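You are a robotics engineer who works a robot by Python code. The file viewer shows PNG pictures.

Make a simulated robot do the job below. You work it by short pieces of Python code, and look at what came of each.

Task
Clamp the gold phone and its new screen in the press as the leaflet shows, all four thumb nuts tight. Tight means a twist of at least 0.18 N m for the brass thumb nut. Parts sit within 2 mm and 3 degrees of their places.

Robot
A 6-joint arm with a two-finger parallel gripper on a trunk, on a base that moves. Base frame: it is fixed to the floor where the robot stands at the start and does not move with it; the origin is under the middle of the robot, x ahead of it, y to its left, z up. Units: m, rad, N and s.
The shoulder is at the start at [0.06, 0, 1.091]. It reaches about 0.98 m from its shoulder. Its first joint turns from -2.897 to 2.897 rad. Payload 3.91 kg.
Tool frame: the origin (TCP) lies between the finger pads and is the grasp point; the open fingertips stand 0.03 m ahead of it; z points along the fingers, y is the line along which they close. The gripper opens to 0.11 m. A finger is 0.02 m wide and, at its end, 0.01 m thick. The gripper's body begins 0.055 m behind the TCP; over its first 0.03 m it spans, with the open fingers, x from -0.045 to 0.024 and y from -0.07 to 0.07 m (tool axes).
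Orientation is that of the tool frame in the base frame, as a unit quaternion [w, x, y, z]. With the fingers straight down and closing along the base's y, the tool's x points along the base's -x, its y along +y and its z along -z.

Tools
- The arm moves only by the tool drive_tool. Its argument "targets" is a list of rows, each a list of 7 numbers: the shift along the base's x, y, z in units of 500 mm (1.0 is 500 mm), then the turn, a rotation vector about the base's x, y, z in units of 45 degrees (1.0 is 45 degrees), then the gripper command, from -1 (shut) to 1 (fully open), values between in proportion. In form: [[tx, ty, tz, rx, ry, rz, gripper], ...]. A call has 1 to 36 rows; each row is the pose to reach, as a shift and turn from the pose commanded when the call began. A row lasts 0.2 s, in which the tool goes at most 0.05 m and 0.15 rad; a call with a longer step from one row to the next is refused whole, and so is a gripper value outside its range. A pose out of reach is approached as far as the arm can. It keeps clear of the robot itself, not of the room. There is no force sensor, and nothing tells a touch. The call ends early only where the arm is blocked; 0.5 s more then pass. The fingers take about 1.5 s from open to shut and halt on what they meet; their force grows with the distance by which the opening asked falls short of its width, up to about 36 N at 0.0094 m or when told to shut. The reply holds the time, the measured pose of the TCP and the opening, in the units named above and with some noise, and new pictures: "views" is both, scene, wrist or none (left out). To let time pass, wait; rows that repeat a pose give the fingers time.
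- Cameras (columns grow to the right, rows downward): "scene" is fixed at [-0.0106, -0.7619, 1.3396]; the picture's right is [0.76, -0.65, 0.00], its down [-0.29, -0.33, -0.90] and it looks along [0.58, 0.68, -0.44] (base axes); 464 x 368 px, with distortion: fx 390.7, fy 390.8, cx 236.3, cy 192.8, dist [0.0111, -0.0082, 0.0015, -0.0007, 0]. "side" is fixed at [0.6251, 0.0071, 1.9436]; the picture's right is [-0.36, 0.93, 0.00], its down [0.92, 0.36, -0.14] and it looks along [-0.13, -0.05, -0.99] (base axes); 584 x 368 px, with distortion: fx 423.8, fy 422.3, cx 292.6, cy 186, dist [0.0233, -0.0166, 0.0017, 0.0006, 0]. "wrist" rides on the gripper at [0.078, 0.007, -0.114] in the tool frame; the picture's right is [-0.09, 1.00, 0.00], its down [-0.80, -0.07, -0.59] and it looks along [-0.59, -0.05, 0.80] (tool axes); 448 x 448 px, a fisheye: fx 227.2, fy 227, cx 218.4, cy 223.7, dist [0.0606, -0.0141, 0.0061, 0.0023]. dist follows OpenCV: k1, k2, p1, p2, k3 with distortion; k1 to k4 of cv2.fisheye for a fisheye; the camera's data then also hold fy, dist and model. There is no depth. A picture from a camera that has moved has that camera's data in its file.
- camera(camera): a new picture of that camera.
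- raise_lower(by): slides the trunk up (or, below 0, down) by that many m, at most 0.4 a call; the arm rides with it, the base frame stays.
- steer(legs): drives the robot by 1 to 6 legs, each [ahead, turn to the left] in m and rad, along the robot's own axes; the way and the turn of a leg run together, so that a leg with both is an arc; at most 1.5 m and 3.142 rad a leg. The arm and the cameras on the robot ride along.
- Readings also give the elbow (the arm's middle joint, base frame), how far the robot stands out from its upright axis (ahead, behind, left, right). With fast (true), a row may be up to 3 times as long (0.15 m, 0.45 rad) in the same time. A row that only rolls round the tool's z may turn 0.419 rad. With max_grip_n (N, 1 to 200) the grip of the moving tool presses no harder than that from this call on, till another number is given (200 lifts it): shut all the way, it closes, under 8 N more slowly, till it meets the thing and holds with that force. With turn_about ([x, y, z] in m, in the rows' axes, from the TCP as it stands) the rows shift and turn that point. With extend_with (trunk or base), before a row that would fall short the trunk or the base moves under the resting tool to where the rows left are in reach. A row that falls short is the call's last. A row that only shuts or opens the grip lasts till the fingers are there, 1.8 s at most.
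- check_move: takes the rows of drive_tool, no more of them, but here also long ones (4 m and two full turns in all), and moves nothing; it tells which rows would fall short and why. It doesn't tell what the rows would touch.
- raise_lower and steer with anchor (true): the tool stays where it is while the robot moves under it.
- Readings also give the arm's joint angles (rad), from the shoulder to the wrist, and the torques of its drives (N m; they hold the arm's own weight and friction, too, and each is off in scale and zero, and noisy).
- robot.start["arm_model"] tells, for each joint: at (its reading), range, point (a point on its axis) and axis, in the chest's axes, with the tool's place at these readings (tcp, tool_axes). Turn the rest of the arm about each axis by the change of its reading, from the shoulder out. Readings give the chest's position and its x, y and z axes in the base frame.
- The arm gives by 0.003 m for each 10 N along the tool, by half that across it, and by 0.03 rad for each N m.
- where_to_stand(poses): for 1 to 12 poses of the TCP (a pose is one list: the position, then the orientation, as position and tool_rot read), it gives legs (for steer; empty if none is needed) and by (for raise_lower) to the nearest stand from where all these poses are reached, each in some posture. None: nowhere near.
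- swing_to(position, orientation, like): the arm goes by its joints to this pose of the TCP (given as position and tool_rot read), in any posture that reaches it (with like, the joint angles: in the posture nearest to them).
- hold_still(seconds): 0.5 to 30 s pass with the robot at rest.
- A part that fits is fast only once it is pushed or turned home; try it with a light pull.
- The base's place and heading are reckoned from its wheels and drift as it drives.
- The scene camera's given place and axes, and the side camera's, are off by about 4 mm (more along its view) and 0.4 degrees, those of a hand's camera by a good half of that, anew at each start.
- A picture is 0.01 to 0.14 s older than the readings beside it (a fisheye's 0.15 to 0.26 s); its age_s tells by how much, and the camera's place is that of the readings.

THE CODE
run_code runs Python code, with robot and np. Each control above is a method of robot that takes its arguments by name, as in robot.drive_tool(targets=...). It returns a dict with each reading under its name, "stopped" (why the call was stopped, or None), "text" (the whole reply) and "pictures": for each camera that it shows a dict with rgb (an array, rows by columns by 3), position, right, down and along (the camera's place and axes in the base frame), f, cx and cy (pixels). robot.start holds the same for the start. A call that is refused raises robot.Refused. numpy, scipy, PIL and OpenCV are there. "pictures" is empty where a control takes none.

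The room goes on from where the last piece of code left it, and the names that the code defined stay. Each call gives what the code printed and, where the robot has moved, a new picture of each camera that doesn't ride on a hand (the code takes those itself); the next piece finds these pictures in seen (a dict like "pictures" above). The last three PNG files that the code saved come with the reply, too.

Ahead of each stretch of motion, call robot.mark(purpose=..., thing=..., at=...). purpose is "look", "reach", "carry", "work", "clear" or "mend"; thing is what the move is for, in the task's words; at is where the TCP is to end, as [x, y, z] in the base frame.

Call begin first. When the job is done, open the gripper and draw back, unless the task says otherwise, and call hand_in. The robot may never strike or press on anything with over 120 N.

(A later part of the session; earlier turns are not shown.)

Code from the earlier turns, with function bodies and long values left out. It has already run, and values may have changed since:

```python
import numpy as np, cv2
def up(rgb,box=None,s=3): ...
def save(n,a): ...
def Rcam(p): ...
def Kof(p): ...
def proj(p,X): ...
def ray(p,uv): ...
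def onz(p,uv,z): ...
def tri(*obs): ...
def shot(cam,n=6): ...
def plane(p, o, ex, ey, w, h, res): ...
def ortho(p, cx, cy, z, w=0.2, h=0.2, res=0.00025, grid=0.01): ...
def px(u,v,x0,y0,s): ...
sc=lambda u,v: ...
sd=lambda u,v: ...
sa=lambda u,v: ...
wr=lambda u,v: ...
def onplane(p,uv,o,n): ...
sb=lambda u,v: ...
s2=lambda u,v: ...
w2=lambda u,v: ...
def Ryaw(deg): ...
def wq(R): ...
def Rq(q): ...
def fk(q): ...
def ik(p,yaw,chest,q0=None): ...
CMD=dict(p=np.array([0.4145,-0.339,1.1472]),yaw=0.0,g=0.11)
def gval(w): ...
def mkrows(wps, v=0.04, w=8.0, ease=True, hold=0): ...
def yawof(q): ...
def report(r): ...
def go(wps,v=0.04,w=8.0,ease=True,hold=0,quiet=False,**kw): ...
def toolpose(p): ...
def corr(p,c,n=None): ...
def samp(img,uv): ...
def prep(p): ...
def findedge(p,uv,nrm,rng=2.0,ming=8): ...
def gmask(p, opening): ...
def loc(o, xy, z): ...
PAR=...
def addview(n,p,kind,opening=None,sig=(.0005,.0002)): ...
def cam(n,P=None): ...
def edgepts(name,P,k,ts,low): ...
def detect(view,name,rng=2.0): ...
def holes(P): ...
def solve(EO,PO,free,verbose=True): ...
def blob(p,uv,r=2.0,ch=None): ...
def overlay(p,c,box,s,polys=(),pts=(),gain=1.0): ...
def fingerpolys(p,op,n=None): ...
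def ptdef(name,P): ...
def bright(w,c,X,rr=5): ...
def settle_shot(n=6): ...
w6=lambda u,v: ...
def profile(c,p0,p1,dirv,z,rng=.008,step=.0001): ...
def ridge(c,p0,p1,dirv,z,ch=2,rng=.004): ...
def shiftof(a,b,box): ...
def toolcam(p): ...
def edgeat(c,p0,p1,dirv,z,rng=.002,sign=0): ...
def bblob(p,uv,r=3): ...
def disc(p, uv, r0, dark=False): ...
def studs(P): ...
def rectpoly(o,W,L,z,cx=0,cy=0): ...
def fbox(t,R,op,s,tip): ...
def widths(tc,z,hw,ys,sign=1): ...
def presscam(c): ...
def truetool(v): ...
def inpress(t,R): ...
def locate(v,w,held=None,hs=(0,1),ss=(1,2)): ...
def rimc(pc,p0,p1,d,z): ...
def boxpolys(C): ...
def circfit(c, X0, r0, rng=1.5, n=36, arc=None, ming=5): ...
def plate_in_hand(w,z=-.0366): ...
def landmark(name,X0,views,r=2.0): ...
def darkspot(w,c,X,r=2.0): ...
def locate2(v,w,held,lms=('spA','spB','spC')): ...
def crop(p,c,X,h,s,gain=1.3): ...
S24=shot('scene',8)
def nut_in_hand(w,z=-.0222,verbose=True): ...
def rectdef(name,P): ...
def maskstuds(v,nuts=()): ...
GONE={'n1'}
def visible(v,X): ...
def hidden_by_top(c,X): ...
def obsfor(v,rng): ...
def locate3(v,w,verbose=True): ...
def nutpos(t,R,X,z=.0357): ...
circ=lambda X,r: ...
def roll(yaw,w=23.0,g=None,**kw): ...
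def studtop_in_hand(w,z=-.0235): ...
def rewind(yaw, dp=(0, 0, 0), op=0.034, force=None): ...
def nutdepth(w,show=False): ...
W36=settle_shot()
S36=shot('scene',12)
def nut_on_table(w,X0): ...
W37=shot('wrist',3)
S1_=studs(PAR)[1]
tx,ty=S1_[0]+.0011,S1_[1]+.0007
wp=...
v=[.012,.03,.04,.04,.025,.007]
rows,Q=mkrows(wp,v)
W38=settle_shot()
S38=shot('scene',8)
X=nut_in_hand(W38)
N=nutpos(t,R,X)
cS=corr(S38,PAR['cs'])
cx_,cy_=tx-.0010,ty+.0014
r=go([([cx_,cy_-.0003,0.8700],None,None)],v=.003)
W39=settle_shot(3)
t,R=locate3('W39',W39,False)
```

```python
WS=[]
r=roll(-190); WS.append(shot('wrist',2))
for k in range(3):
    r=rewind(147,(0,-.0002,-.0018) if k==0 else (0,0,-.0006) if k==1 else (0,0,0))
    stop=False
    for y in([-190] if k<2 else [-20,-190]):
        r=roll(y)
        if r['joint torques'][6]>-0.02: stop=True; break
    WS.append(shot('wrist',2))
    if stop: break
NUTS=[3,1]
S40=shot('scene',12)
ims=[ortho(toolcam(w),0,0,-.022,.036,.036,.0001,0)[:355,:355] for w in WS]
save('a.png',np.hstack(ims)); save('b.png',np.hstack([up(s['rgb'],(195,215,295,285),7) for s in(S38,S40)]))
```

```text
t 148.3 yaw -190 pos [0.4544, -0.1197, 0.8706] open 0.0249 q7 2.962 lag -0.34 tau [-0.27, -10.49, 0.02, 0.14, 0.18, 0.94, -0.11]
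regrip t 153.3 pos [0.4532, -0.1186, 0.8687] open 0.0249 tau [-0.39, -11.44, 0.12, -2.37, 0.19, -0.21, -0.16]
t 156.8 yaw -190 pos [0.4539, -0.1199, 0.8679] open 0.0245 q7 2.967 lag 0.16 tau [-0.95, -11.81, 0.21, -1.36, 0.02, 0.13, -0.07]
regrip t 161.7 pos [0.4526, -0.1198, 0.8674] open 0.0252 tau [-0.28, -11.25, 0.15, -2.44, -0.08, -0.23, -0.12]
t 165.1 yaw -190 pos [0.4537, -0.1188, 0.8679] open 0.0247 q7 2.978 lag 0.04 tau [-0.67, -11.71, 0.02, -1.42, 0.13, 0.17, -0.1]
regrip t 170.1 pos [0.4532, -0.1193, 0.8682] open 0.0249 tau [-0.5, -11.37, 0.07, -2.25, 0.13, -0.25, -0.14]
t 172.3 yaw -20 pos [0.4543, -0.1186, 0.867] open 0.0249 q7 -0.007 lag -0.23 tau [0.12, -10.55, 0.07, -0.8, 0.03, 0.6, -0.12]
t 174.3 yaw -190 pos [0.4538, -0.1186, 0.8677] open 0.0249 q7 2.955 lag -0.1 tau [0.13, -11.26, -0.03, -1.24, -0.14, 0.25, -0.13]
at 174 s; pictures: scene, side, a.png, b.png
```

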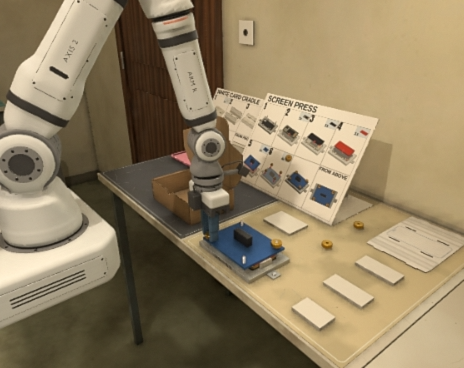

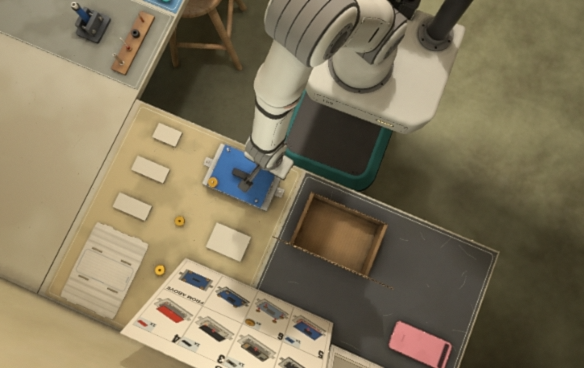

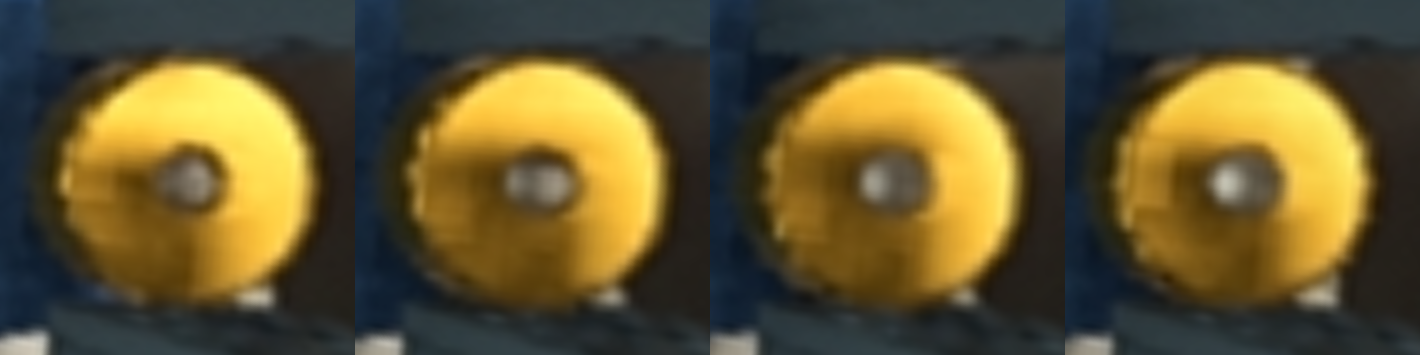

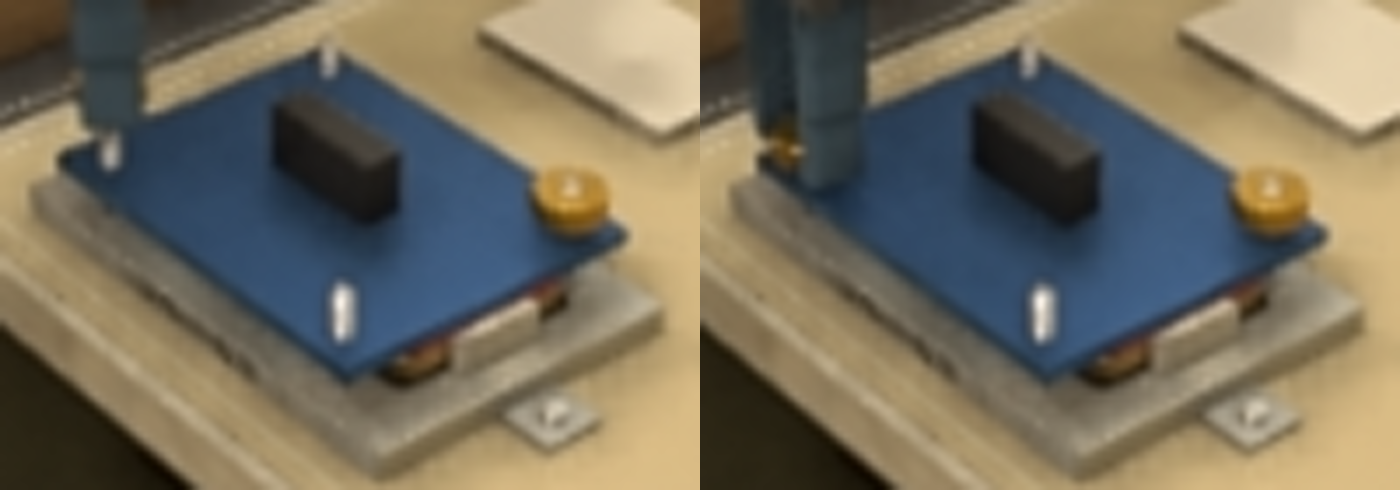

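```python
def plateshift(A,B):
    cS=cam('S'); prep(A); prep(B); out=[]
    o=PAR['top']
    for k,ts in((1,np.linspace(-.07,-.04,8)),(1,np.linspace(.01,.04,8)),(3,np.linspace(.035,.055,6)),(0,np.linspace(.02,.05,8))):
        X=edgepts('top',PAR,k,ts,k in(1,3)); uv=proj(cS,X); nr=np.tile([0.,1.],(len(ts),1))
        a,oa=findedge(A,uv,nr,1.5,4); b,ob=findedge(B,uv,nr,1.5,4); ok=oa&ob
        out.append(round(float(-np.median((b-a)[ok,1])*2.7),2) if ok.any() else None)
    return out
print('plate rise mm (near-right, near-left, far-right, far-left)',plateshift(S24,S40))
r=rewind(147); WS=[shot('wrist',2)]
for y in(80,13,-54,-121,-190):
    r=roll(y); WS.append(shot('wrist',2)); Sx=shot('scene',6); ps=plateshift(S24,Sx); print('   ',ps)
    if r['joint torques'][6]>-0.03: break
ims=[ortho(toolcam(w),0,0,-.022,.036,.036,.0001,0)[:355,:355] for w in WS]; ims+=[ims[0]*0]*(6-len(ims))
save('a.png',np.vstack([np.hstack(ims[:3]),np.hstack(ims[3:])])); save('b.png',np.hstack([up(s['rgb'],(195,215,295,285),7) for s in(S40,Sx)]))
```

```text
plate rise mm (near-right, near-left, far-right, far-left) [0.05, 0.08, 0.0, -0.02]
regrip t 179.0 pos [0.4531, -0.1192, 0.8677] open 0.0248 tau [0.81, -11.57, 0.13, -2.11, -0.13, -0.13, -0.15]
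t 180.1 yaw 80 pos [0.4543, -0.1188, 0.8677] open 0.0247 q7 -1.777 lag 0.12 tau [1.6, -10.93, -0.06, -0.62, -0.1, 0.33, -0.08]
    [-0.12, -0.26, 0.0, -0.17]
t 181.1 yaw 13 pos [0.4537, -0.1201, 0.8677] open 0.0247 q7 -0.604 lag 0.31 tau [0.1, -10.47, 0.0, -0.65, -0.1, 0.48, -0.04]
    [-0.39, -0.11, -0.02, -0.31]
t 182.3 yaw -54 pos [0.453, -0.1183, 0.8668] open 0.025 q7 0.586 lag 0.08 tau [0.94, -12.1, -0.08, -1.94, -0.09, 0.01, 0.01]
    [-0.56, -0.4, 0.08, -0.42]
at 183 s; pictures: scene, side, a.png, b.png
```

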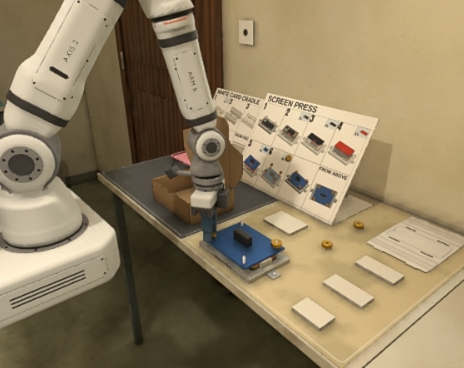

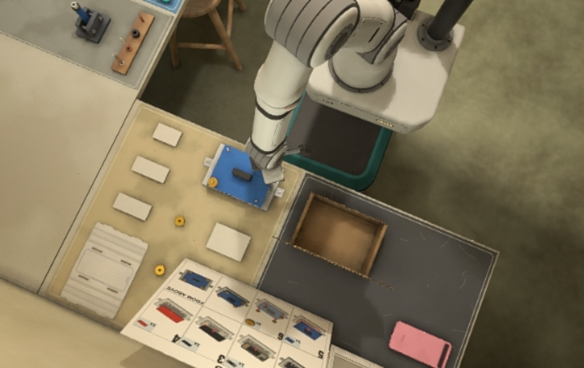

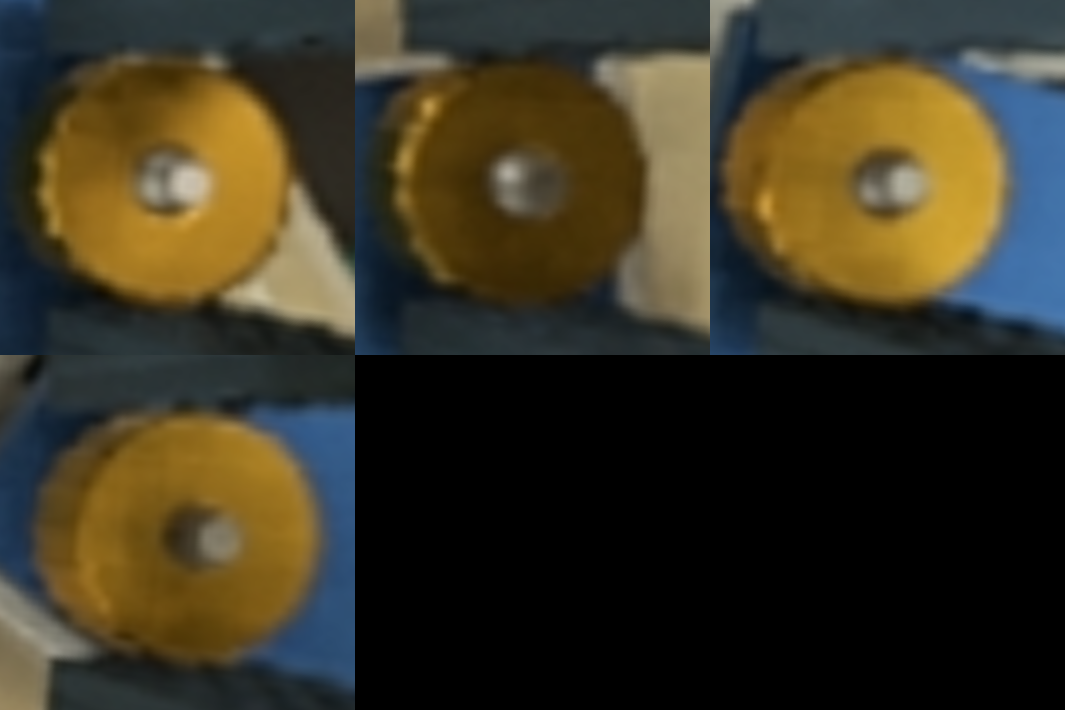

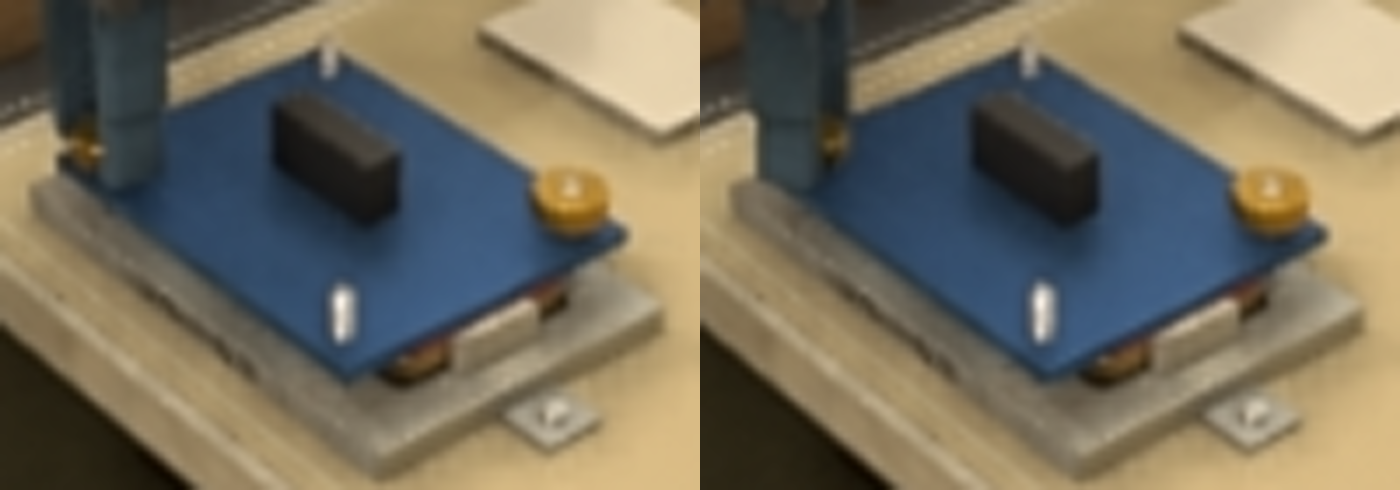

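```python
br=tri((cam('S'),sc(1130,282)),(cam('T'),sd(468,506)))[0]; tr=tri((cam('S'),sa(995,157)),(cam('T'),sd(272,729)))[0]; bl_=onz(cam('T'),px(1115,366,110,250,5),br[2])
print(br,tr,bl_, onz(cam('W26'),px(107,108,0,0,3),br[2]))
ex_=(bl_-br)/np.linalg.norm(bl_-br); ey_=(tr-br)/np.linalg.norm(tr-br)
LEAF=np.array([br+a_*ex_+b_*ey_ for a_ in np.arange(0,.42,.004) for b_ in np.arange(0,.30,.004)])
FLAP=np.array([[.621+.03*y,y,z] for y in np.arange(-.048,.245,.004) for z in np.arange(.87,1.065,.004) if z<.99 or -.005<y<.195])
def handpts():
    P=[[x,y,z] for x in(-.024,0,.024) for y in np.linspace(-.07,.07,29) for z in np.linspace(-.055,-.105,7)]
    P+=[[-.045,y,z] for y in np.linspace(-.02,.02,5) for z in np.linspace(-.07,-.12,6)]
    P+=[[.047*np.cos(a),.047*np.sin(a),z] for a in np.linspace(0,6.28,24) for z in np.linspace(-.11,-.24,8)]
    P+=[[x,y,z] for x,z in((.088,-.105),(.102,-.123),(.068,-.12),(.083,-.14),(.06,-.13)) for y in(-.008,.007,.022)]
    return np.array(P)
from scipy.spatial import cKDTree
OBS=cKDTree(np.vstack([LEAF,FLAP])); HP=handpts()
def clearance(Q): return np.array([OBS.query(Ryaw(q[3]).apply(HP)+q[:3])[0].min() for q in Q])
for y in(-90,-85,-80,-75,-70): print(y,clearance([[.8066,-.2933,.836,y]]).round(4))
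print([(y,round(float(clearance([[.5498,-.1243,.867,y]])[0]),3)) for y in range(-90,-190,-10)])
wp=[([CMD['p'][0],CMD['p'][1],0.893],None,None),([0.56,-0.19,0.907],-68,None),([0.745,-0.29,0.897],-80,0.038),([0.802,-0.2935,0.88],-80,None),([0.8082,-0.2933,0.864],-80,None)]
v=[.015,.035,.042,.028,.012]
rows,Q=mkrows(wp,v); print(len(rows),robot.check_move(targets=rows)['text'],clearance(Q).round(3))
```

```text
[ 0.75693741 -0.24331158  0.80508544] [ 0.90544603 -0.2488383   1.06446887] [0.77059853 0.17509794 0.80508544] [ 0.75527961 -0.24492588  0.80508544]
-90 [0.0066]
-85 [0.0102]
-80 [0.0098]
-75 [0.0089]
-70 [0.01]
[(-90, 0.048), (-100, 0.031), (-110, 0.015), (-120, 0.004), (-130, 0.005), (-140, 0.007), (-150, 0.024), (-160, 0.04), (-170, 0.055), (-180, 0.046)]
15 every row is in reach [0.108 0.108 0.103 0.09  0.08  0.09  0.083 0.1   0.084 0.054 0.025 0.01
 0.012 0.014 0.014]
at 183 s; pictures: scene, side
```

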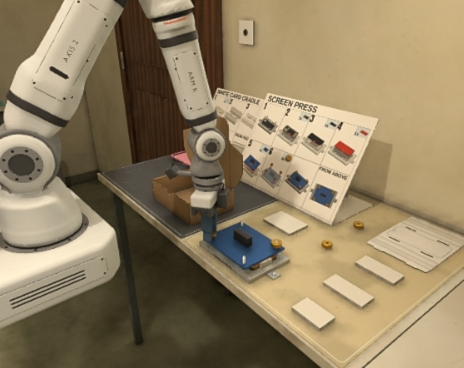

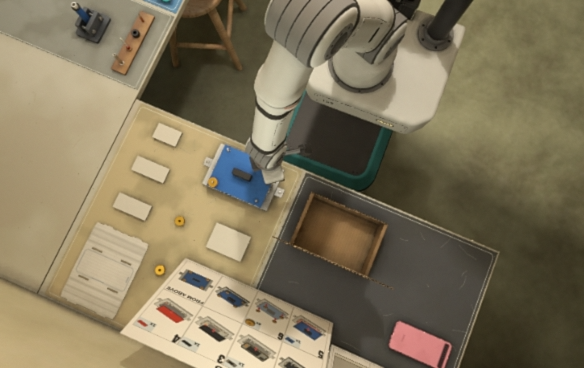

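```python
robot.mark(purpose='clear',thing='brass thumb nut',at=[0.453,-0.12,0.893])
r=go([(None,None,0.036)],quiet=True)
robot.mark(purpose='reach',thing='brass thumb nut',at=[0.8064,-0.2933,0.836])
wp=[([CMD['p'][0],CMD['p'][1],0.893],None,None),([0.56,-0.195,0.907],-68,None),([0.735,-0.297,0.897],-82,0.038),([0.800,-0.297,0.88],-82,None),([0.8082,-0.2935,0.864],-82,None)]
rows,Q=mkrows(wp,v); print(clearance(Q).round(3))
r=go(wp,v)
W41=settle_shot(); S41=shot('scene',12)
print(plateshift(S24,S41))
X,d=nut_on_table(W41,np.r_[PAR['n3'][:2],.8137])
save('a.png',up(W41['rgb'],(0,0,448,270),3)); save('b.png',up(S41['rgb'],(195,100,420,290),5))
```

```text
[0.108 0.108 0.104 0.095 0.082 0.094 0.089 0.097 0.103 0.074 0.046 0.023
 0.017 0.017 0.017 0.016]
t 187.1 stopped None pos [0.8068, -0.2941, 0.8645] cmd [ 0.8082 -0.2935  0.864 ] rpy [ 1.000e-02  1.600e-01 -8.213e+01] cmdyaw -82.0 open 0.0375
  q [0.412, 1.197, 0.0, 0.838, 0.002, 1.107, 1.019] tau [-0.29, -22.43, -0.09, -5.75, 0.12, -0.25, -0.16] chest [0.0742, 0.0008, 1.0914]
tool [ 0.8069 -0.2946  0.864 ] rpy [ 0.17 -0.08 -0.11] read [0.8068, -0.2942, 0.8648] open 0.0375 tau [-0.43, -22.52, 0.19, -5.62, 0.07, -0.17, -0.13]
[-0.48, -0.51, 0.07, -0.45]
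nut [ 0.8074 -0.2941  0.8137] r 3.3 from tool [  0.41   0.51 -50.27]
at 188 s; pictures: scene, side, a.png, b.png
```

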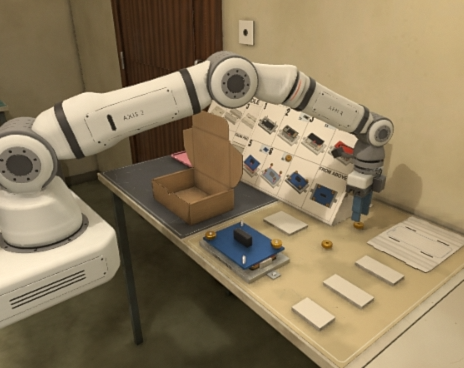

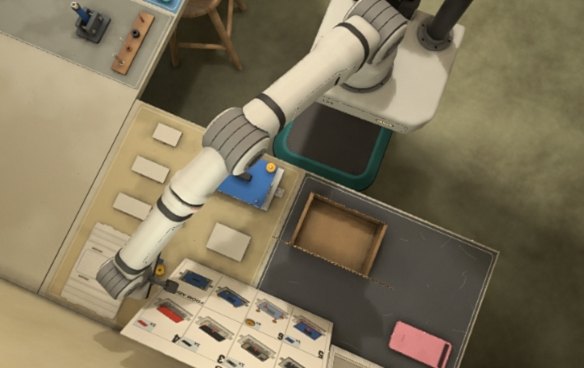

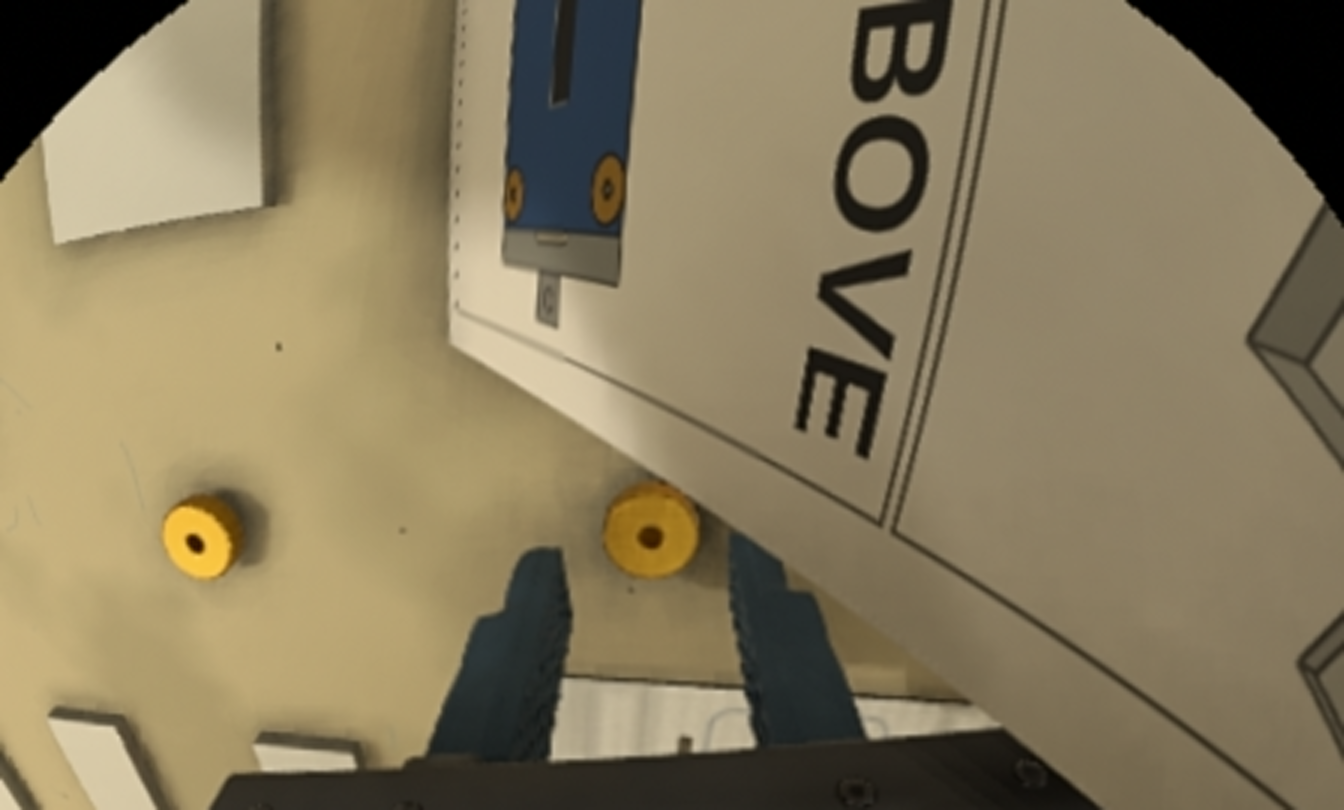

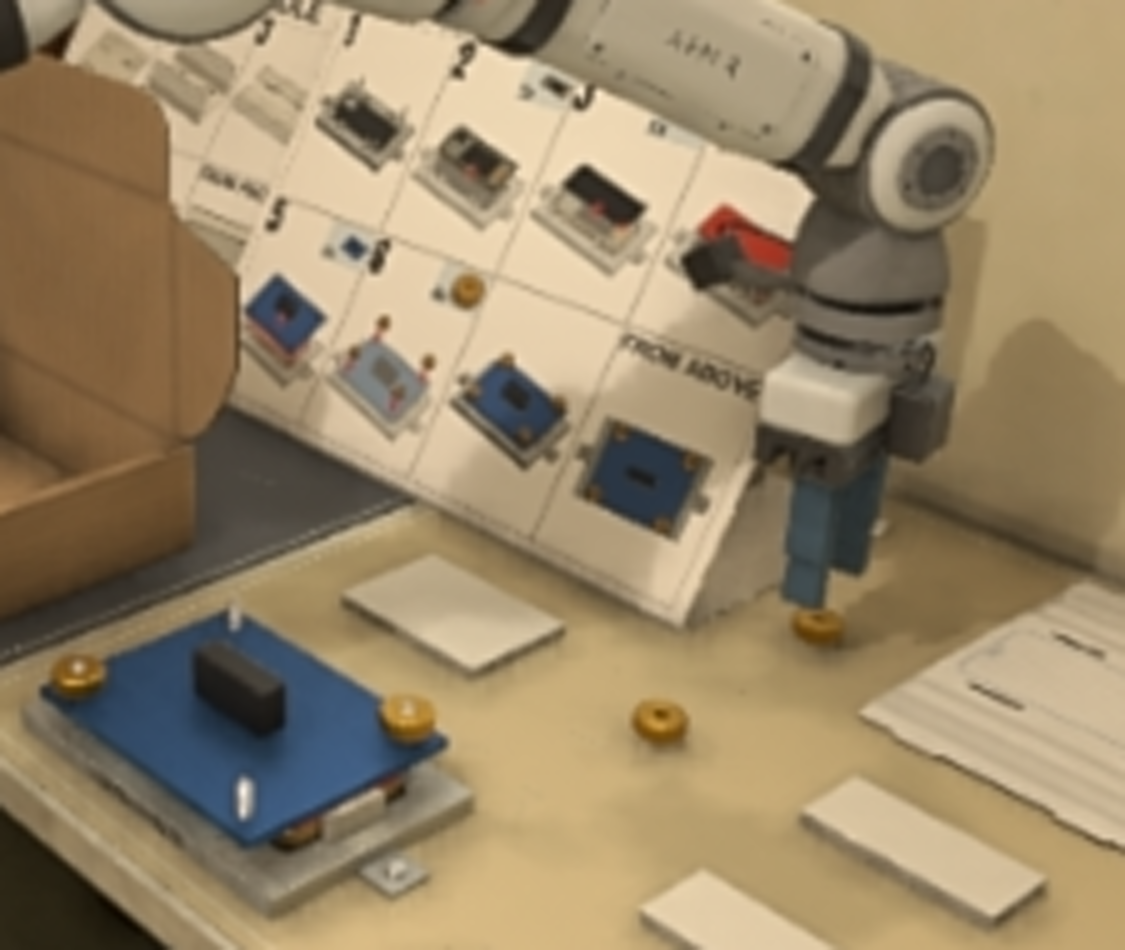

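```python
r=go([([0.8084,-0.2932,0.85],None,None),([0.8084,-0.2932,0.8358],None,0.032)],v=[.012,.008],quiet=True)
r=go([(None,None,0.0)],max_grip_n=15); zg=r['position'][2]
assert .023<r['opening']<.026
GONE.add('n3')
S2_=studs(PAR)[2]
robot.mark(purpose='carry',thing='brass thumb nut',at=[*S2_[:2].round(4),0.872])
tx,ty=S2_[0]+.0011,S2_[1]+.0012
wp=[([0.806,-0.295,0.862],None,None),([0.745,-0.297,0.897],-72,None),([0.62,-0.20,0.907],-15,None),([0.558,-0.133,0.904],45,None),([tx,ty,0.897],62,None),([tx,ty,0.8895],66,None)]
v=[.012,.03,.03,.022,.01,.006]
rows,Q=mkrows(wp,v); cl=clearance(Q); print(cl.round(3)); assert cl.min()>.009
r=go(wp,v)
W42=settle_shot(); S42=shot('scene',8)
X=nut_in_hand(W42,.8137-zg); t,R=locate3('W42',W42); N=nutpos(t,R,X,zg-.8005); print('nut - stud',((N-S2_)*1000).round(2))
save('a.png',overlay(W42,cam('W42'),(0,0,448,270),3,[circ(S2_,.003),circ(S2_-[0,0,.0155],.0038),rectpoly(PAR['top'],PAR['top'][4],PAR['top'][5],PAR['top'][3])]))
cS=corr(S42,PAR['cs']); save('b.png',overlay(S42,cS,(225,195,260,235),20,[circ(N+[0,0,.013],.0125),circ(S2_,.003),circ(S2_-[0,0,.015],.003)]))
```

```text
t 189.7 stopped None pos [0.8077, -0.2928, 0.8375] cmd [ 0.8084 -0.2932  0.8358] rpy [ 1.000e-02  1.600e-01 -8.213e+01] cmdyaw -82.0 open 0.025
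  q [0.41, 1.244, 0.0, 0.819, 0.002, 1.08, 1.021] tau [-0.38, -22.92, -0.04, -5.71, 0.08, -0.23, -0.14] chest [0.0742, 0.0008, 1.0913]
[0.011 0.014 0.017 0.012 0.026 0.047 0.059 0.071 0.09  0.11  0.112 0.09
 0.077 0.071 0.061 0.051 0.052 0.06  0.061 0.058 0.059 0.057 0.054 0.053
 0.053]
t 195.2 stopped None pos [0.5493, -0.1229, 0.8896] cmd [ 0.5509 -0.1231  0.8895] rpy [6.000e-02 1.000e-01 6.601e+01] cmdyaw 66.0 open 0.025
  q [0.288, 0.548, 0.0, 2.152, -0.005, 0.442, -1.438] tau [-0.53, -13.37, 0.08, -3.53, -0.04, -0.25, -0.13] chest [0.0741, 0.0008, 1.0914]
tool [ 0.5502 -0.1222  0.8908] rpy [-0.11  0.08  0.07] read [0.5492, -0.1228, 0.8896] open 0.025 tau [-0.33, -13.61, 0.15, -3.42, 0.02, -0.14, -0.11]
nut hole [ -0.5   -0.71 -23.8 ] r 3.37 0.09 36 | far outline [ -0.39  -0.25 -23.8 ] 13.19 24
W42 corr [ 1.9 -0.   1.2 -1.1 -1.6 -1. ] res [('top', 0, 27, 0.01), ('top', 1, 20, 0.01), ('top', 2, 16, 0.12), ('press', 2, 20, -0.23)] [('spC', [-0.1, 0.1]), ('n2', [0.1, -0.1])]
  true tool [ 0.5491 -0.1241  0.8897] minus cmd [-1.8 -1.   0.2] tilt [-0.22  0.08  0.  ]
nut - stud [0.03 0.53 4.71]
at 196 s; pictures: scene, side, a.png, b.png
```

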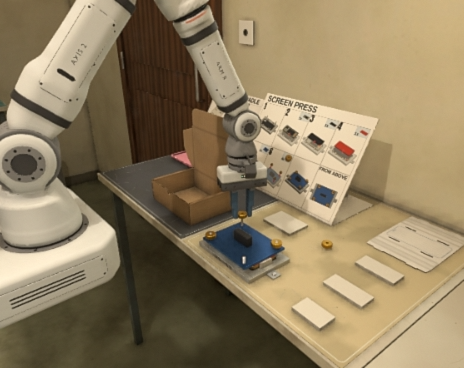

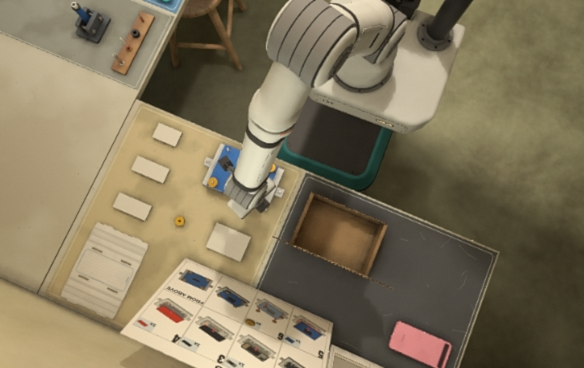

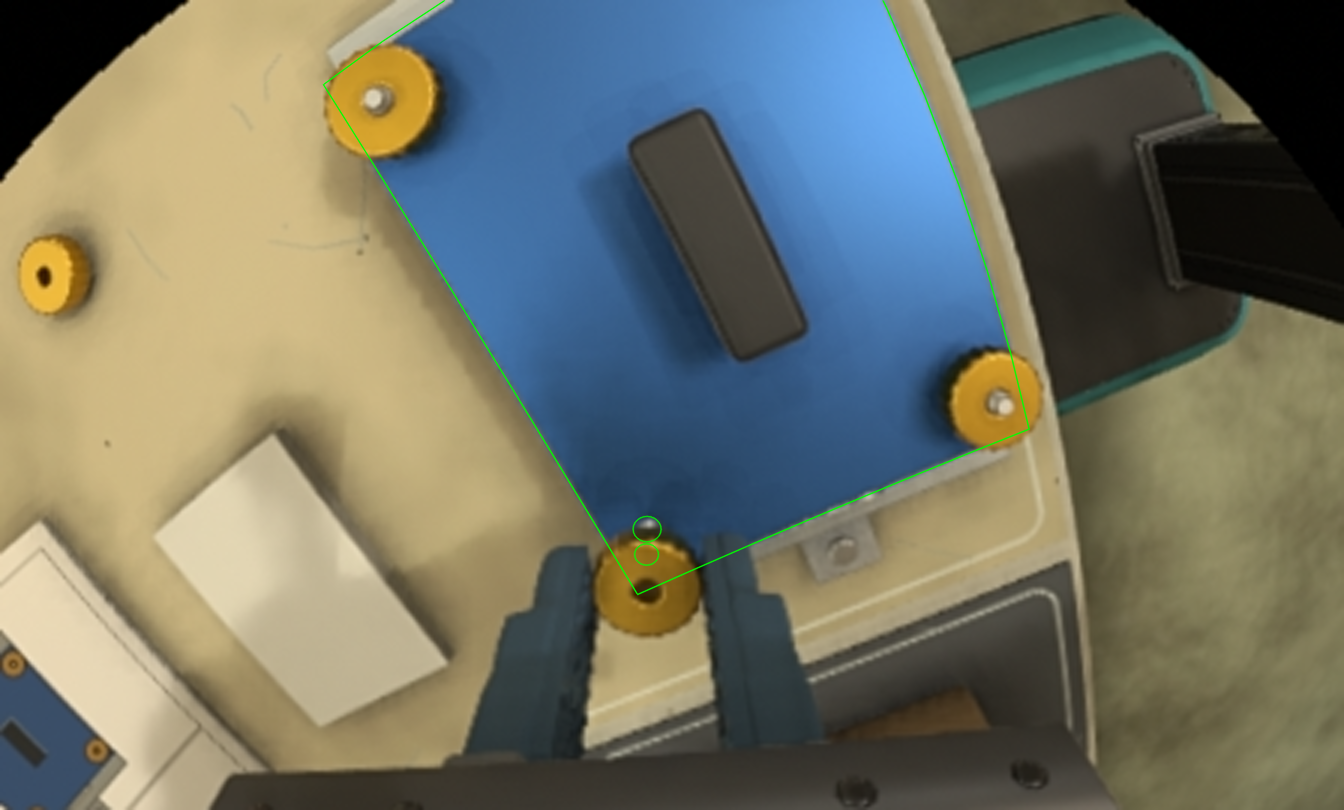

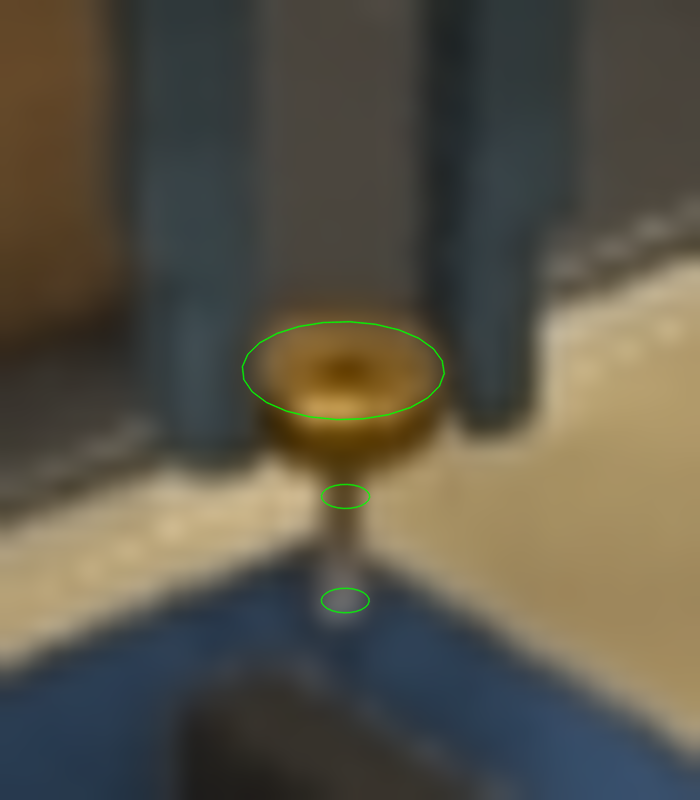

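```python
cx_,cy_=tx+.0002,ty-.0003
r=go([([cx_,cy_,0.8812],None,None)],v=.0025,quiet=True)
assert r['position'][2]<0.8835
robot.mark(purpose='work',thing='brass thumb nut',at=[*S2_[:2].round(4),0.868])
r=go([([cx_,cy_,0.8704],None,None)],v=.003)
assert r['position'][2]<0.8755
WS=[shot('wrist',2)]
r=roll(-105)
for k in range(5):
    r=rewind(151,(0,0,-.0016) if k==0 else (0,0,-.0006) if k in(1,2) else (0,0,0))
    if k in(0,4): WS.append(shot('wrist',2))
    stop=False
    for y in([-105] if k<4 else [23,-41,-105]):
        r=roll(y)
        if r['joint torques'][6]>-0.02: stop=True; break
    if stop: break
WS.append(shot('wrist',2)); NUTS=[3,1,2]
S43=shot('scene',12); print(plateshift(S24,S43))
ims=[ortho(toolcam(w),0,0,-.022,.036,.036,.0001,0)[:355,:355] for w in WS]
save('a.png',np.hstack(ims))
```

```text
t 198.0 stopped None pos [0.5506, -0.1229, 0.8714] cmd [ 0.5511 -0.1234  0.8704] rpy [6.000e-02 1.000e-01 6.601e+01] cmdyaw 66.0 open 0.025
  q [0.288, 0.59, 0.0, 2.149, -0.002, 0.401, -1.44] tau [1.37, -12.92, 0.01, -2.49, -0.31, -0.26, -0.11] chest [0.0738, 0.0011, 1.0914]
t 200.2 yaw -105 pos [0.5508, -0.1233, 0.8706] open 0.025 q7 1.543 lag -0.13 tau [-0.69, -13.58, 0.02, -3.4, 0.07, -0.29, -0.1]
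regrip t 204.4 pos [0.5501, -0.124, 0.8706] open 0.0248 tau [-0.28, -14.05, 0.03, -3.2, 0.1, -0.34, -0.13]
t 207.3 yaw -105 pos [0.5489, -0.1246, 0.8686] open 0.0248 q7 1.553 lag -0.01 tau [-2.01, -14.32, 0.12, -3.82, 0.35, -0.72, -0.07]
regrip t 212.0 pos [0.55, -0.123, 0.8697] open 0.0254 tau [-0.46, -13.75, -0.1, -3.3, 0.04, -0.22, -0.15]
t 215.3 yaw -105 pos [0.5495, -0.1231, 0.8676] open 0.0254 q7 1.539 lag 0.21 tau [-0.44, -16.04, 0.09, -3.94, 0.08, -0.24, -0.06]
regrip t 220.0 pos [0.5513, -0.124, 0.869] open 0.0245 tau [-0.59, -12.54, 0.08, -3.1, 0.08, -0.34, -0.16]
t 222.9 yaw -105 pos [0.5502, -0.1234, 0.8669] open 0.0247 q7 1.531 lag 0.19 tau [1.77, -14.18, 0.06, -3.43, -0.28, -0.56, -0.1]
regrip t 227.0 pos [0.5502, -0.1235, 0.8673] open 0.0254 tau [-0.35, -13.86, 0.1, -3.02, 0.03, -0.12, -0.15]
t 229.8 yaw -105 pos [0.5501, -0.1242, 0.8677] open 0.0253 q7 1.527 lag -0.01 tau [0.27, -14.92, -0.06, -4.45, -0.13, -0.63, -0.09]
regrip t 234.5 pos [0.5504, -0.1246, 0.8679] open 0.0249 tau [-0.61, -14.64, -0.02, -3.65, -0.13, -0.31, -0.08]
t 236.3 yaw 23 pos [0.5497, -0.1246, 0.8676] open 0.0249 q7 -0.691 lag -0.13 tau [-0.79, -15.77, 0.05, -4.48, -0.05, -0.33, -0.1]
t 237.3 yaw -41 pos [0.5498, -0.1242, 0.8675] open 0.0249 q7 0.426 lag -0.18 tau [-0.31, -15.7, 0.1, -4.52, 0.14, -0.38, -0.08]
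t 238.2 yaw -105 pos [0.55, -0.1244, 0.8679] open 0.025 q7 1.55 lag 0.18 tau [-0.85, -15.43, 0.14, -4.02, 0.22, -0.41, -0.01]
[-0.27, -0.28, -0.06, -0.67]
at 238 s; pictures: scene, side, a.png
```

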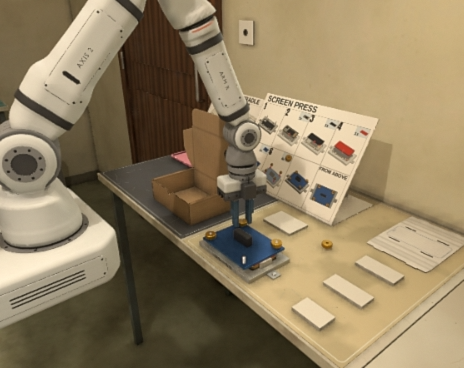

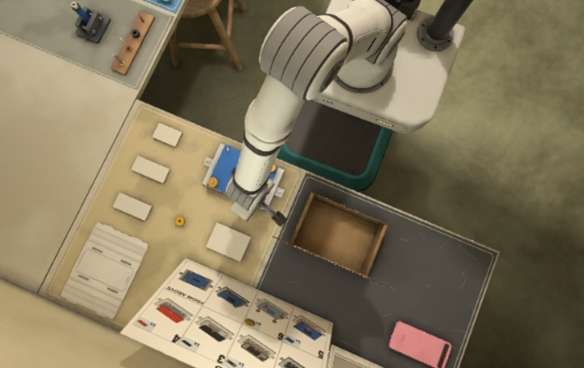

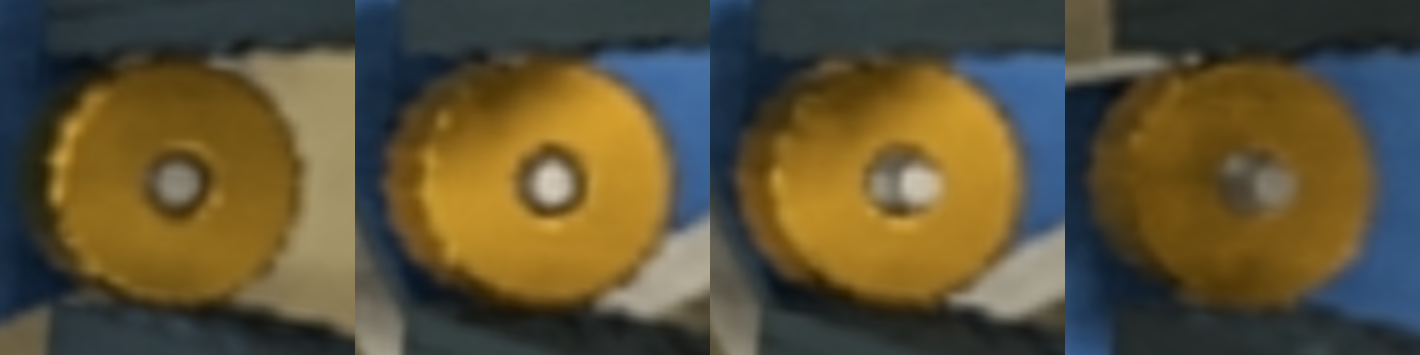

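```python
robot.mark(purpose='clear',thing='brass thumb nut',at=[0.55,-0.124,0.893])
r=go([(None,None,0.036)],quiet=True)
robot.mark(purpose='reach',thing='brass thumb nut',at=[0.6708,-0.2965,0.836])
wp=[([CMD['p'][0],CMD['p'][1],0.89],-95,None),([0.60,-0.20,0.903],-50,0.038),([0.665,-0.288,0.885],0,None),([0.6724,-0.2962,0.864],10,None)]
v=[.015,.03,.03,.014]
rows,Q=mkrows(wp,v); cl=clearance(Q); print(cl.round(3)); assert cl.min()>.012
r=go(wp,v)
W44=settle_shot(4)
X,d=nut_on_table(W44,np.r_[PAR['n2'][:2],.8137])
assert np.abs(d[:2]).max()<.004
zt=(toolpose(W44)[0][2]+r['position'][2])/2; d=d+[(zt-toolpose(W44)[0][2])*.47,0,0]
gx,gy=CMD['p'][0]+d[0]-.0003,CMD['p'][1]+d[1]
r=go([([gx,gy,0.85],None,None),([gx,gy,0.836],None,0.032)],v=[.012,.008],quiet=True)
r=go([(None,None,0.0)],max_grip_n=15); zg=r['position'][2]
assert .023<r['opening']<.026
GONE.add('n2')
S0_=studs(PAR)[0]
robot.mark(purpose='carry',thing='brass thumb nut',at=[*S0_[:2].round(4),0.872])
tx,ty=S0_[0]+.0003,S0_[1]+.0014
wp=[([gx-.002,gy,0.862],22,None),([0.62,-0.295,0.897],55,None),([0.49,-0.262,0.905],110,None),([tx,ty,0.899],126,None),([tx,ty,0.8895],130,None)]
v=[.012,.03,.03,.02,.006]
r=go(wp,v)
W45=settle_shot(); S45=shot('scene',8)
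X=nut_in_hand(W45,.8137-zg); t,R=locate3('W45',W45); N=nutpos(t,R,X,zg-.8005); print('nut - stud',((N-S0_)*1000).round(2))
save('a.png',overlay(W45,cam('W45'),(0,0,448,270),3,[circ(S0_,.003),circ(S0_-[0,0,.0155],.0038),rectpoly(PAR['top'],PAR['top'][4],PAR['top'][5],PAR['top'][3])]))
cS=corr(S45,PAR['cs']); save('b.png',overlay(S45,cS,(226,232,261,272),20,[circ(N+[0,0,.013],.0125),circ(S0_,.003),circ(S0_-[0,0,.015],.003)]))
```

```text
[0.029 0.04  0.049 0.055 0.06  0.068 0.08  0.09  0.1   0.112 0.125 0.134
 0.128 0.121 0.115 0.108 0.105]
t 243.3 stopped None pos [0.6706, -0.2958, 0.8638] cmd [ 0.6724 -0.2962  0.864 ] rpy [0.24 0.09 9.98] cmdyaw 10.0 open 0.0378
  q [0.504, 0.888, 0.0, 1.504, 0.005, 0.752, -0.682] tau [-0.47, -19.22, 0.09, -5.06, 0.14, -0.14, -0.13] chest [0.0742, 0.0008, 1.0914]
tool [ 0.6717 -0.2959  0.866 ] rpy [ 0.28 -0.02 -0.  ] read [0.6709, -0.2961, 0.8643] open 0.0378 tau [-0.38, -19.08, 0.07, -4.7, 0.03, -0.2, -0.1]
nut [ 0.6731 -0.2956  0.8137] r 3.46 from tool [  1.49   0.26 -52.26]
t 246.0 stopped None pos [0.6739, -0.2966, 0.8352] cmd [ 0.6731 -0.2959  0.836 ] rpy [-0.13 -0.22  9.98] cmdyaw 10.0 open 0.0249
  q [0.504, 0.935, 0.0, 1.499, 0.002, 0.703, -0.679] tau [-0.49, -18.75, -0.05, -4.45, 0.04, -0.21, -0.13] chest [0.074, 0.0008, 1.0914]
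t 250.3 stopped None pos [0.4479, -0.2438, 0.8899] cmd [ 0.4495 -0.2426  0.8895] rpy [-1.5000e-01  6.0000e-02  1.3005e+02] cmdyaw 130.0 open 0.0248
  q [0.66, 0.497, 0.0, 2.264, 0.007, 0.377, -2.934] tau [-0.45, -12.46, 0.09, -3.28, 0.0, -0.18, -0.09] chest [0.074, 0.0008, 1.0914]
tool [ 0.4474 -0.241   0.8905] rpy [ 0.07 -0.14 -0.08] read [0.448, -0.2441, 0.89] open 0.0248 tau [-0.42, -12.81, 0.05, -3.05, 0.06, -0.15, -0.12]
nut hole [ -0.24   0.68 -21.5 ] r 3.25 0.05 36 | far outline [ -0.65   0.79 -21.5 ] 12.35 21
W45 corr [-1.1 -1.1 -0.4  1.  -2.9 -0.6] res [('top', 0, 22, -0.21), ('top', 2, 8, 0.19), ('top', 3, 13, -0.05), ('press', 0, 4, 0.2), ('press', 1, 4, 0.33), ('block', 1, 10, -0.27)] [('spA', [-0.0, -0.6]), ('spD', [0.1, 0.1]), ('spF', [-0.2, -0.0])]
  true tool [ 0.4482 -0.2438  0.89  ] minus cmd [-1.3 -1.2  0.5] tilt [ 0.14 -0.08 -0.06]
nut - stud [-0.31 -0.05  7.3 ]
at 251 s; pictures: scene, side, a.png, b.png
```

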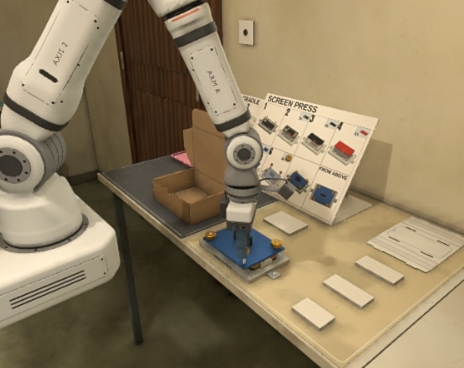

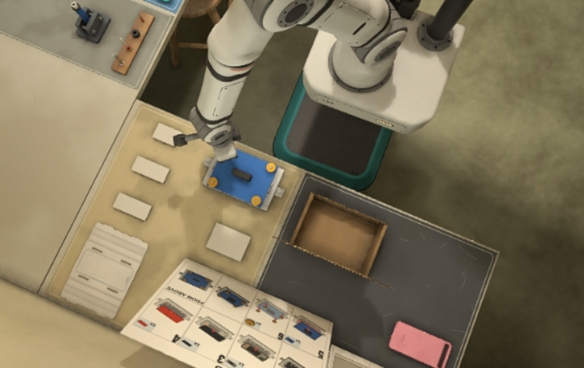

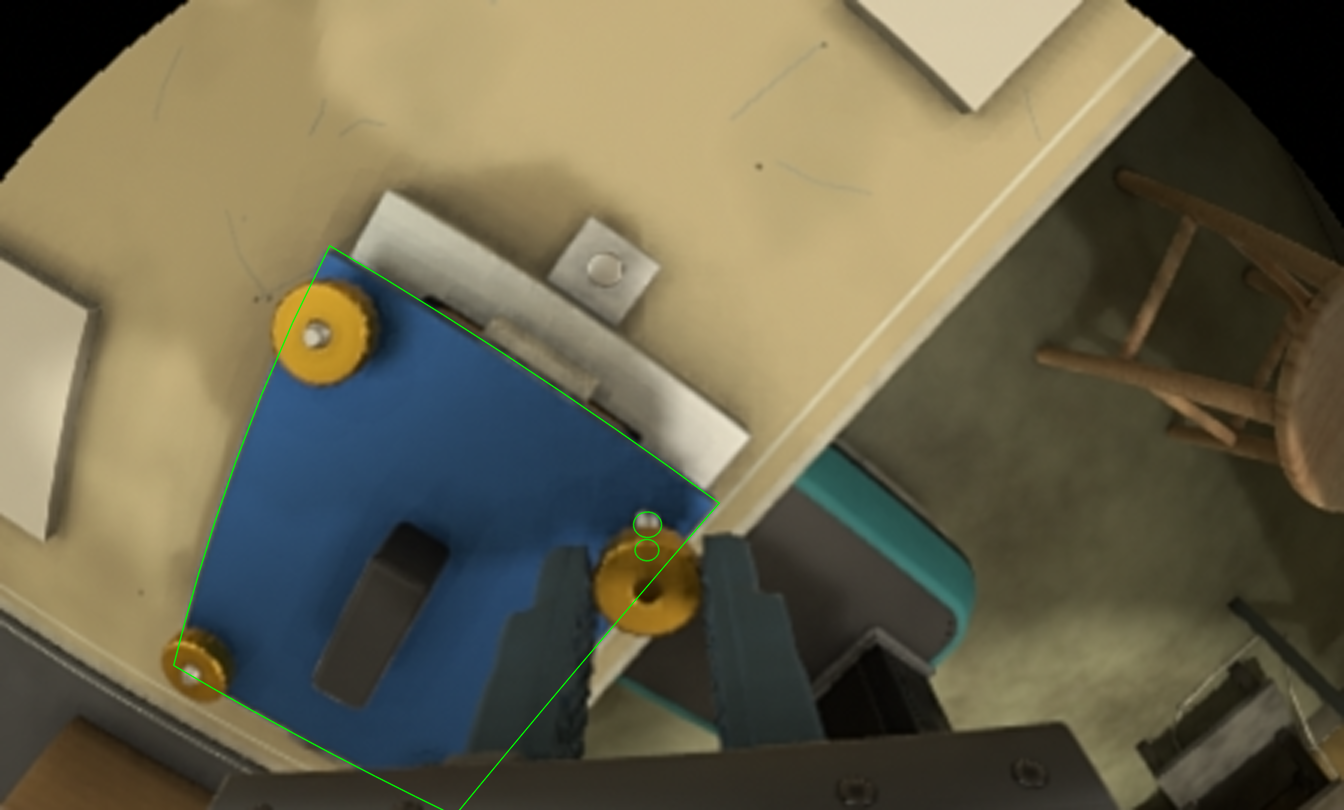

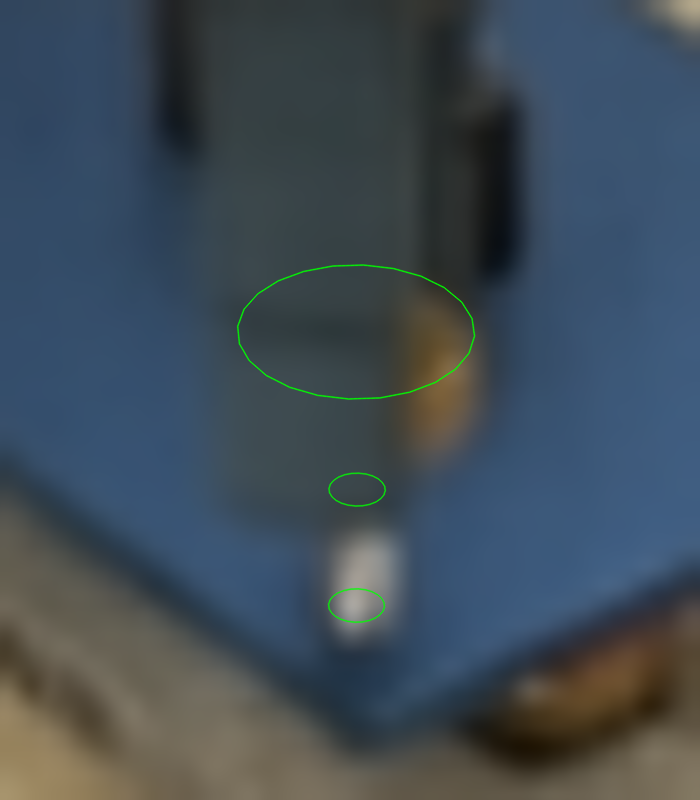

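```python
cx_,cy_=tx+.0004,ty
r=go([([cx_,cy_,0.8795],None,None)],v=.0025,quiet=True)
assert r['position'][2]<0.8818
robot.mark(purpose='work',thing='brass thumb nut',at=[*S0_[:2].round(4),0.867])
r=go([([cx_,cy_,0.8685],None,None)],v=.003)
assert r['position'][2]<0.874
WS=[shot('wrist',2)]
r=roll(-206)
for k in range(4):
    r=rewind(130,(0,0,-.0006) if k in(0,1) else (0,0,0))
    if k in(0,3): WS.append(shot('wrist',2))
    stop=False
    for y in([-206] if k<2 else [-114,-206] if k==2 else [63,-4,-71]):
        r=roll(y)
        if r['joint torques'][6]>-0.02: stop=True; break
    if stop: break
WS.append(shot('wrist',2)); NUTS=[3,1,2,0]
S46=shot('scene',12); print(plateshift(S24,S46))
ims=[ortho(toolcam(w),0,0,-.022,.036,.036,.0001,0)[:355,:355] for w in WS]
save('a.png',np.hstack(ims))
```

```text
t 253.5 stopped None pos [0.4484, -0.243, 0.8718] cmd [ 0.4499 -0.2426  0.8685] rpy [ -0.2    0.16 129.95] cmdyaw 130.0 open 0.0244
  q [0.66, 0.545, 0.0, 2.262, 0.007, 0.332, -2.934] tau [-0.38, -9.68, 0.16, -1.58, 0.04, -0.07, -0.14] chest [0.0737, 0.001, 1.0916]
t 257.0 yaw -206 pos [0.4482, -0.2438, 0.8698] open 0.0243 q7 2.941 lag -0.1 tau [-0.43, -11.58, 0.01, -1.64, -0.14, 0.14, -0.13]
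regrip t 262.5 pos [0.4489, -0.2421, 0.8676] open 0.025 tau [-0.36, -12.69, 0.03, -2.82, 0.14, -0.18, -0.16]
t 266.0 yaw -206 pos [0.4504, -0.244, 0.8665] open 0.0251 q7 2.944 lag -0.27 tau [-0.22, -13.44, 0.1, -1.93, 0.15, 0.22, -0.09]
regrip t 271.5 pos [0.4486, -0.243, 0.8675] open 0.025 tau [-0.43, -12.96, 0.13, -2.89, 0.11, -0.22, -0.14]
t 275.2 yaw -206 pos [0.4494, -0.243, 0.867] open 0.0248 q7 2.943 lag -0.21 tau [-0.47, -13.74, 0.26, -1.96, 0.31, 0.19, -0.17]
regrip t 280.0 pos [0.4482, -0.2427, 0.8682] open 0.0249 tau [-0.56, -12.7, -0.04, -2.95, 0.03, -0.28, -0.15]
t 282.8 yaw -114 pos [0.4503, -0.2444, 0.8672] open 0.0245 q7 1.335 lag -0.2 tau [-1.44, -13.09, 0.06, -1.43, 0.24, 0.57, -0.08]
t 284.0 yaw -206 pos [0.4481, -0.2423, 0.8669] open 0.0245 q7 2.939 lag -0.21 tau [-0.24, -12.55, -0.02, -1.78, 0.09, 0.18, -0.1]
regrip t 288.9 pos [0.4478, -0.2421, 0.8674] open 0.0248 tau [-0.71, -12.79, -0.16, -2.96, 0.07, -0.21, -0.11]
t 290.0 yaw 63 pos [0.4504, -0.243, 0.8682] open 0.0244 q7 -1.77 lag 0.17 tau [1.27, -12.05, -0.01, -1.82, -0.2, 0.39, -0.12]
t 291.0 yaw -4 pos [0.4499, -0.2449, 0.8674] open 0.0245 q7 -0.607 lag 0.2 tau [0.62, -12.01, 0.13, -1.43, 0.19, 0.63, -0.01]
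[-0.12, -0.43, -0.7, -0.87]
at 291 s; pictures: scene, side, a.png
```

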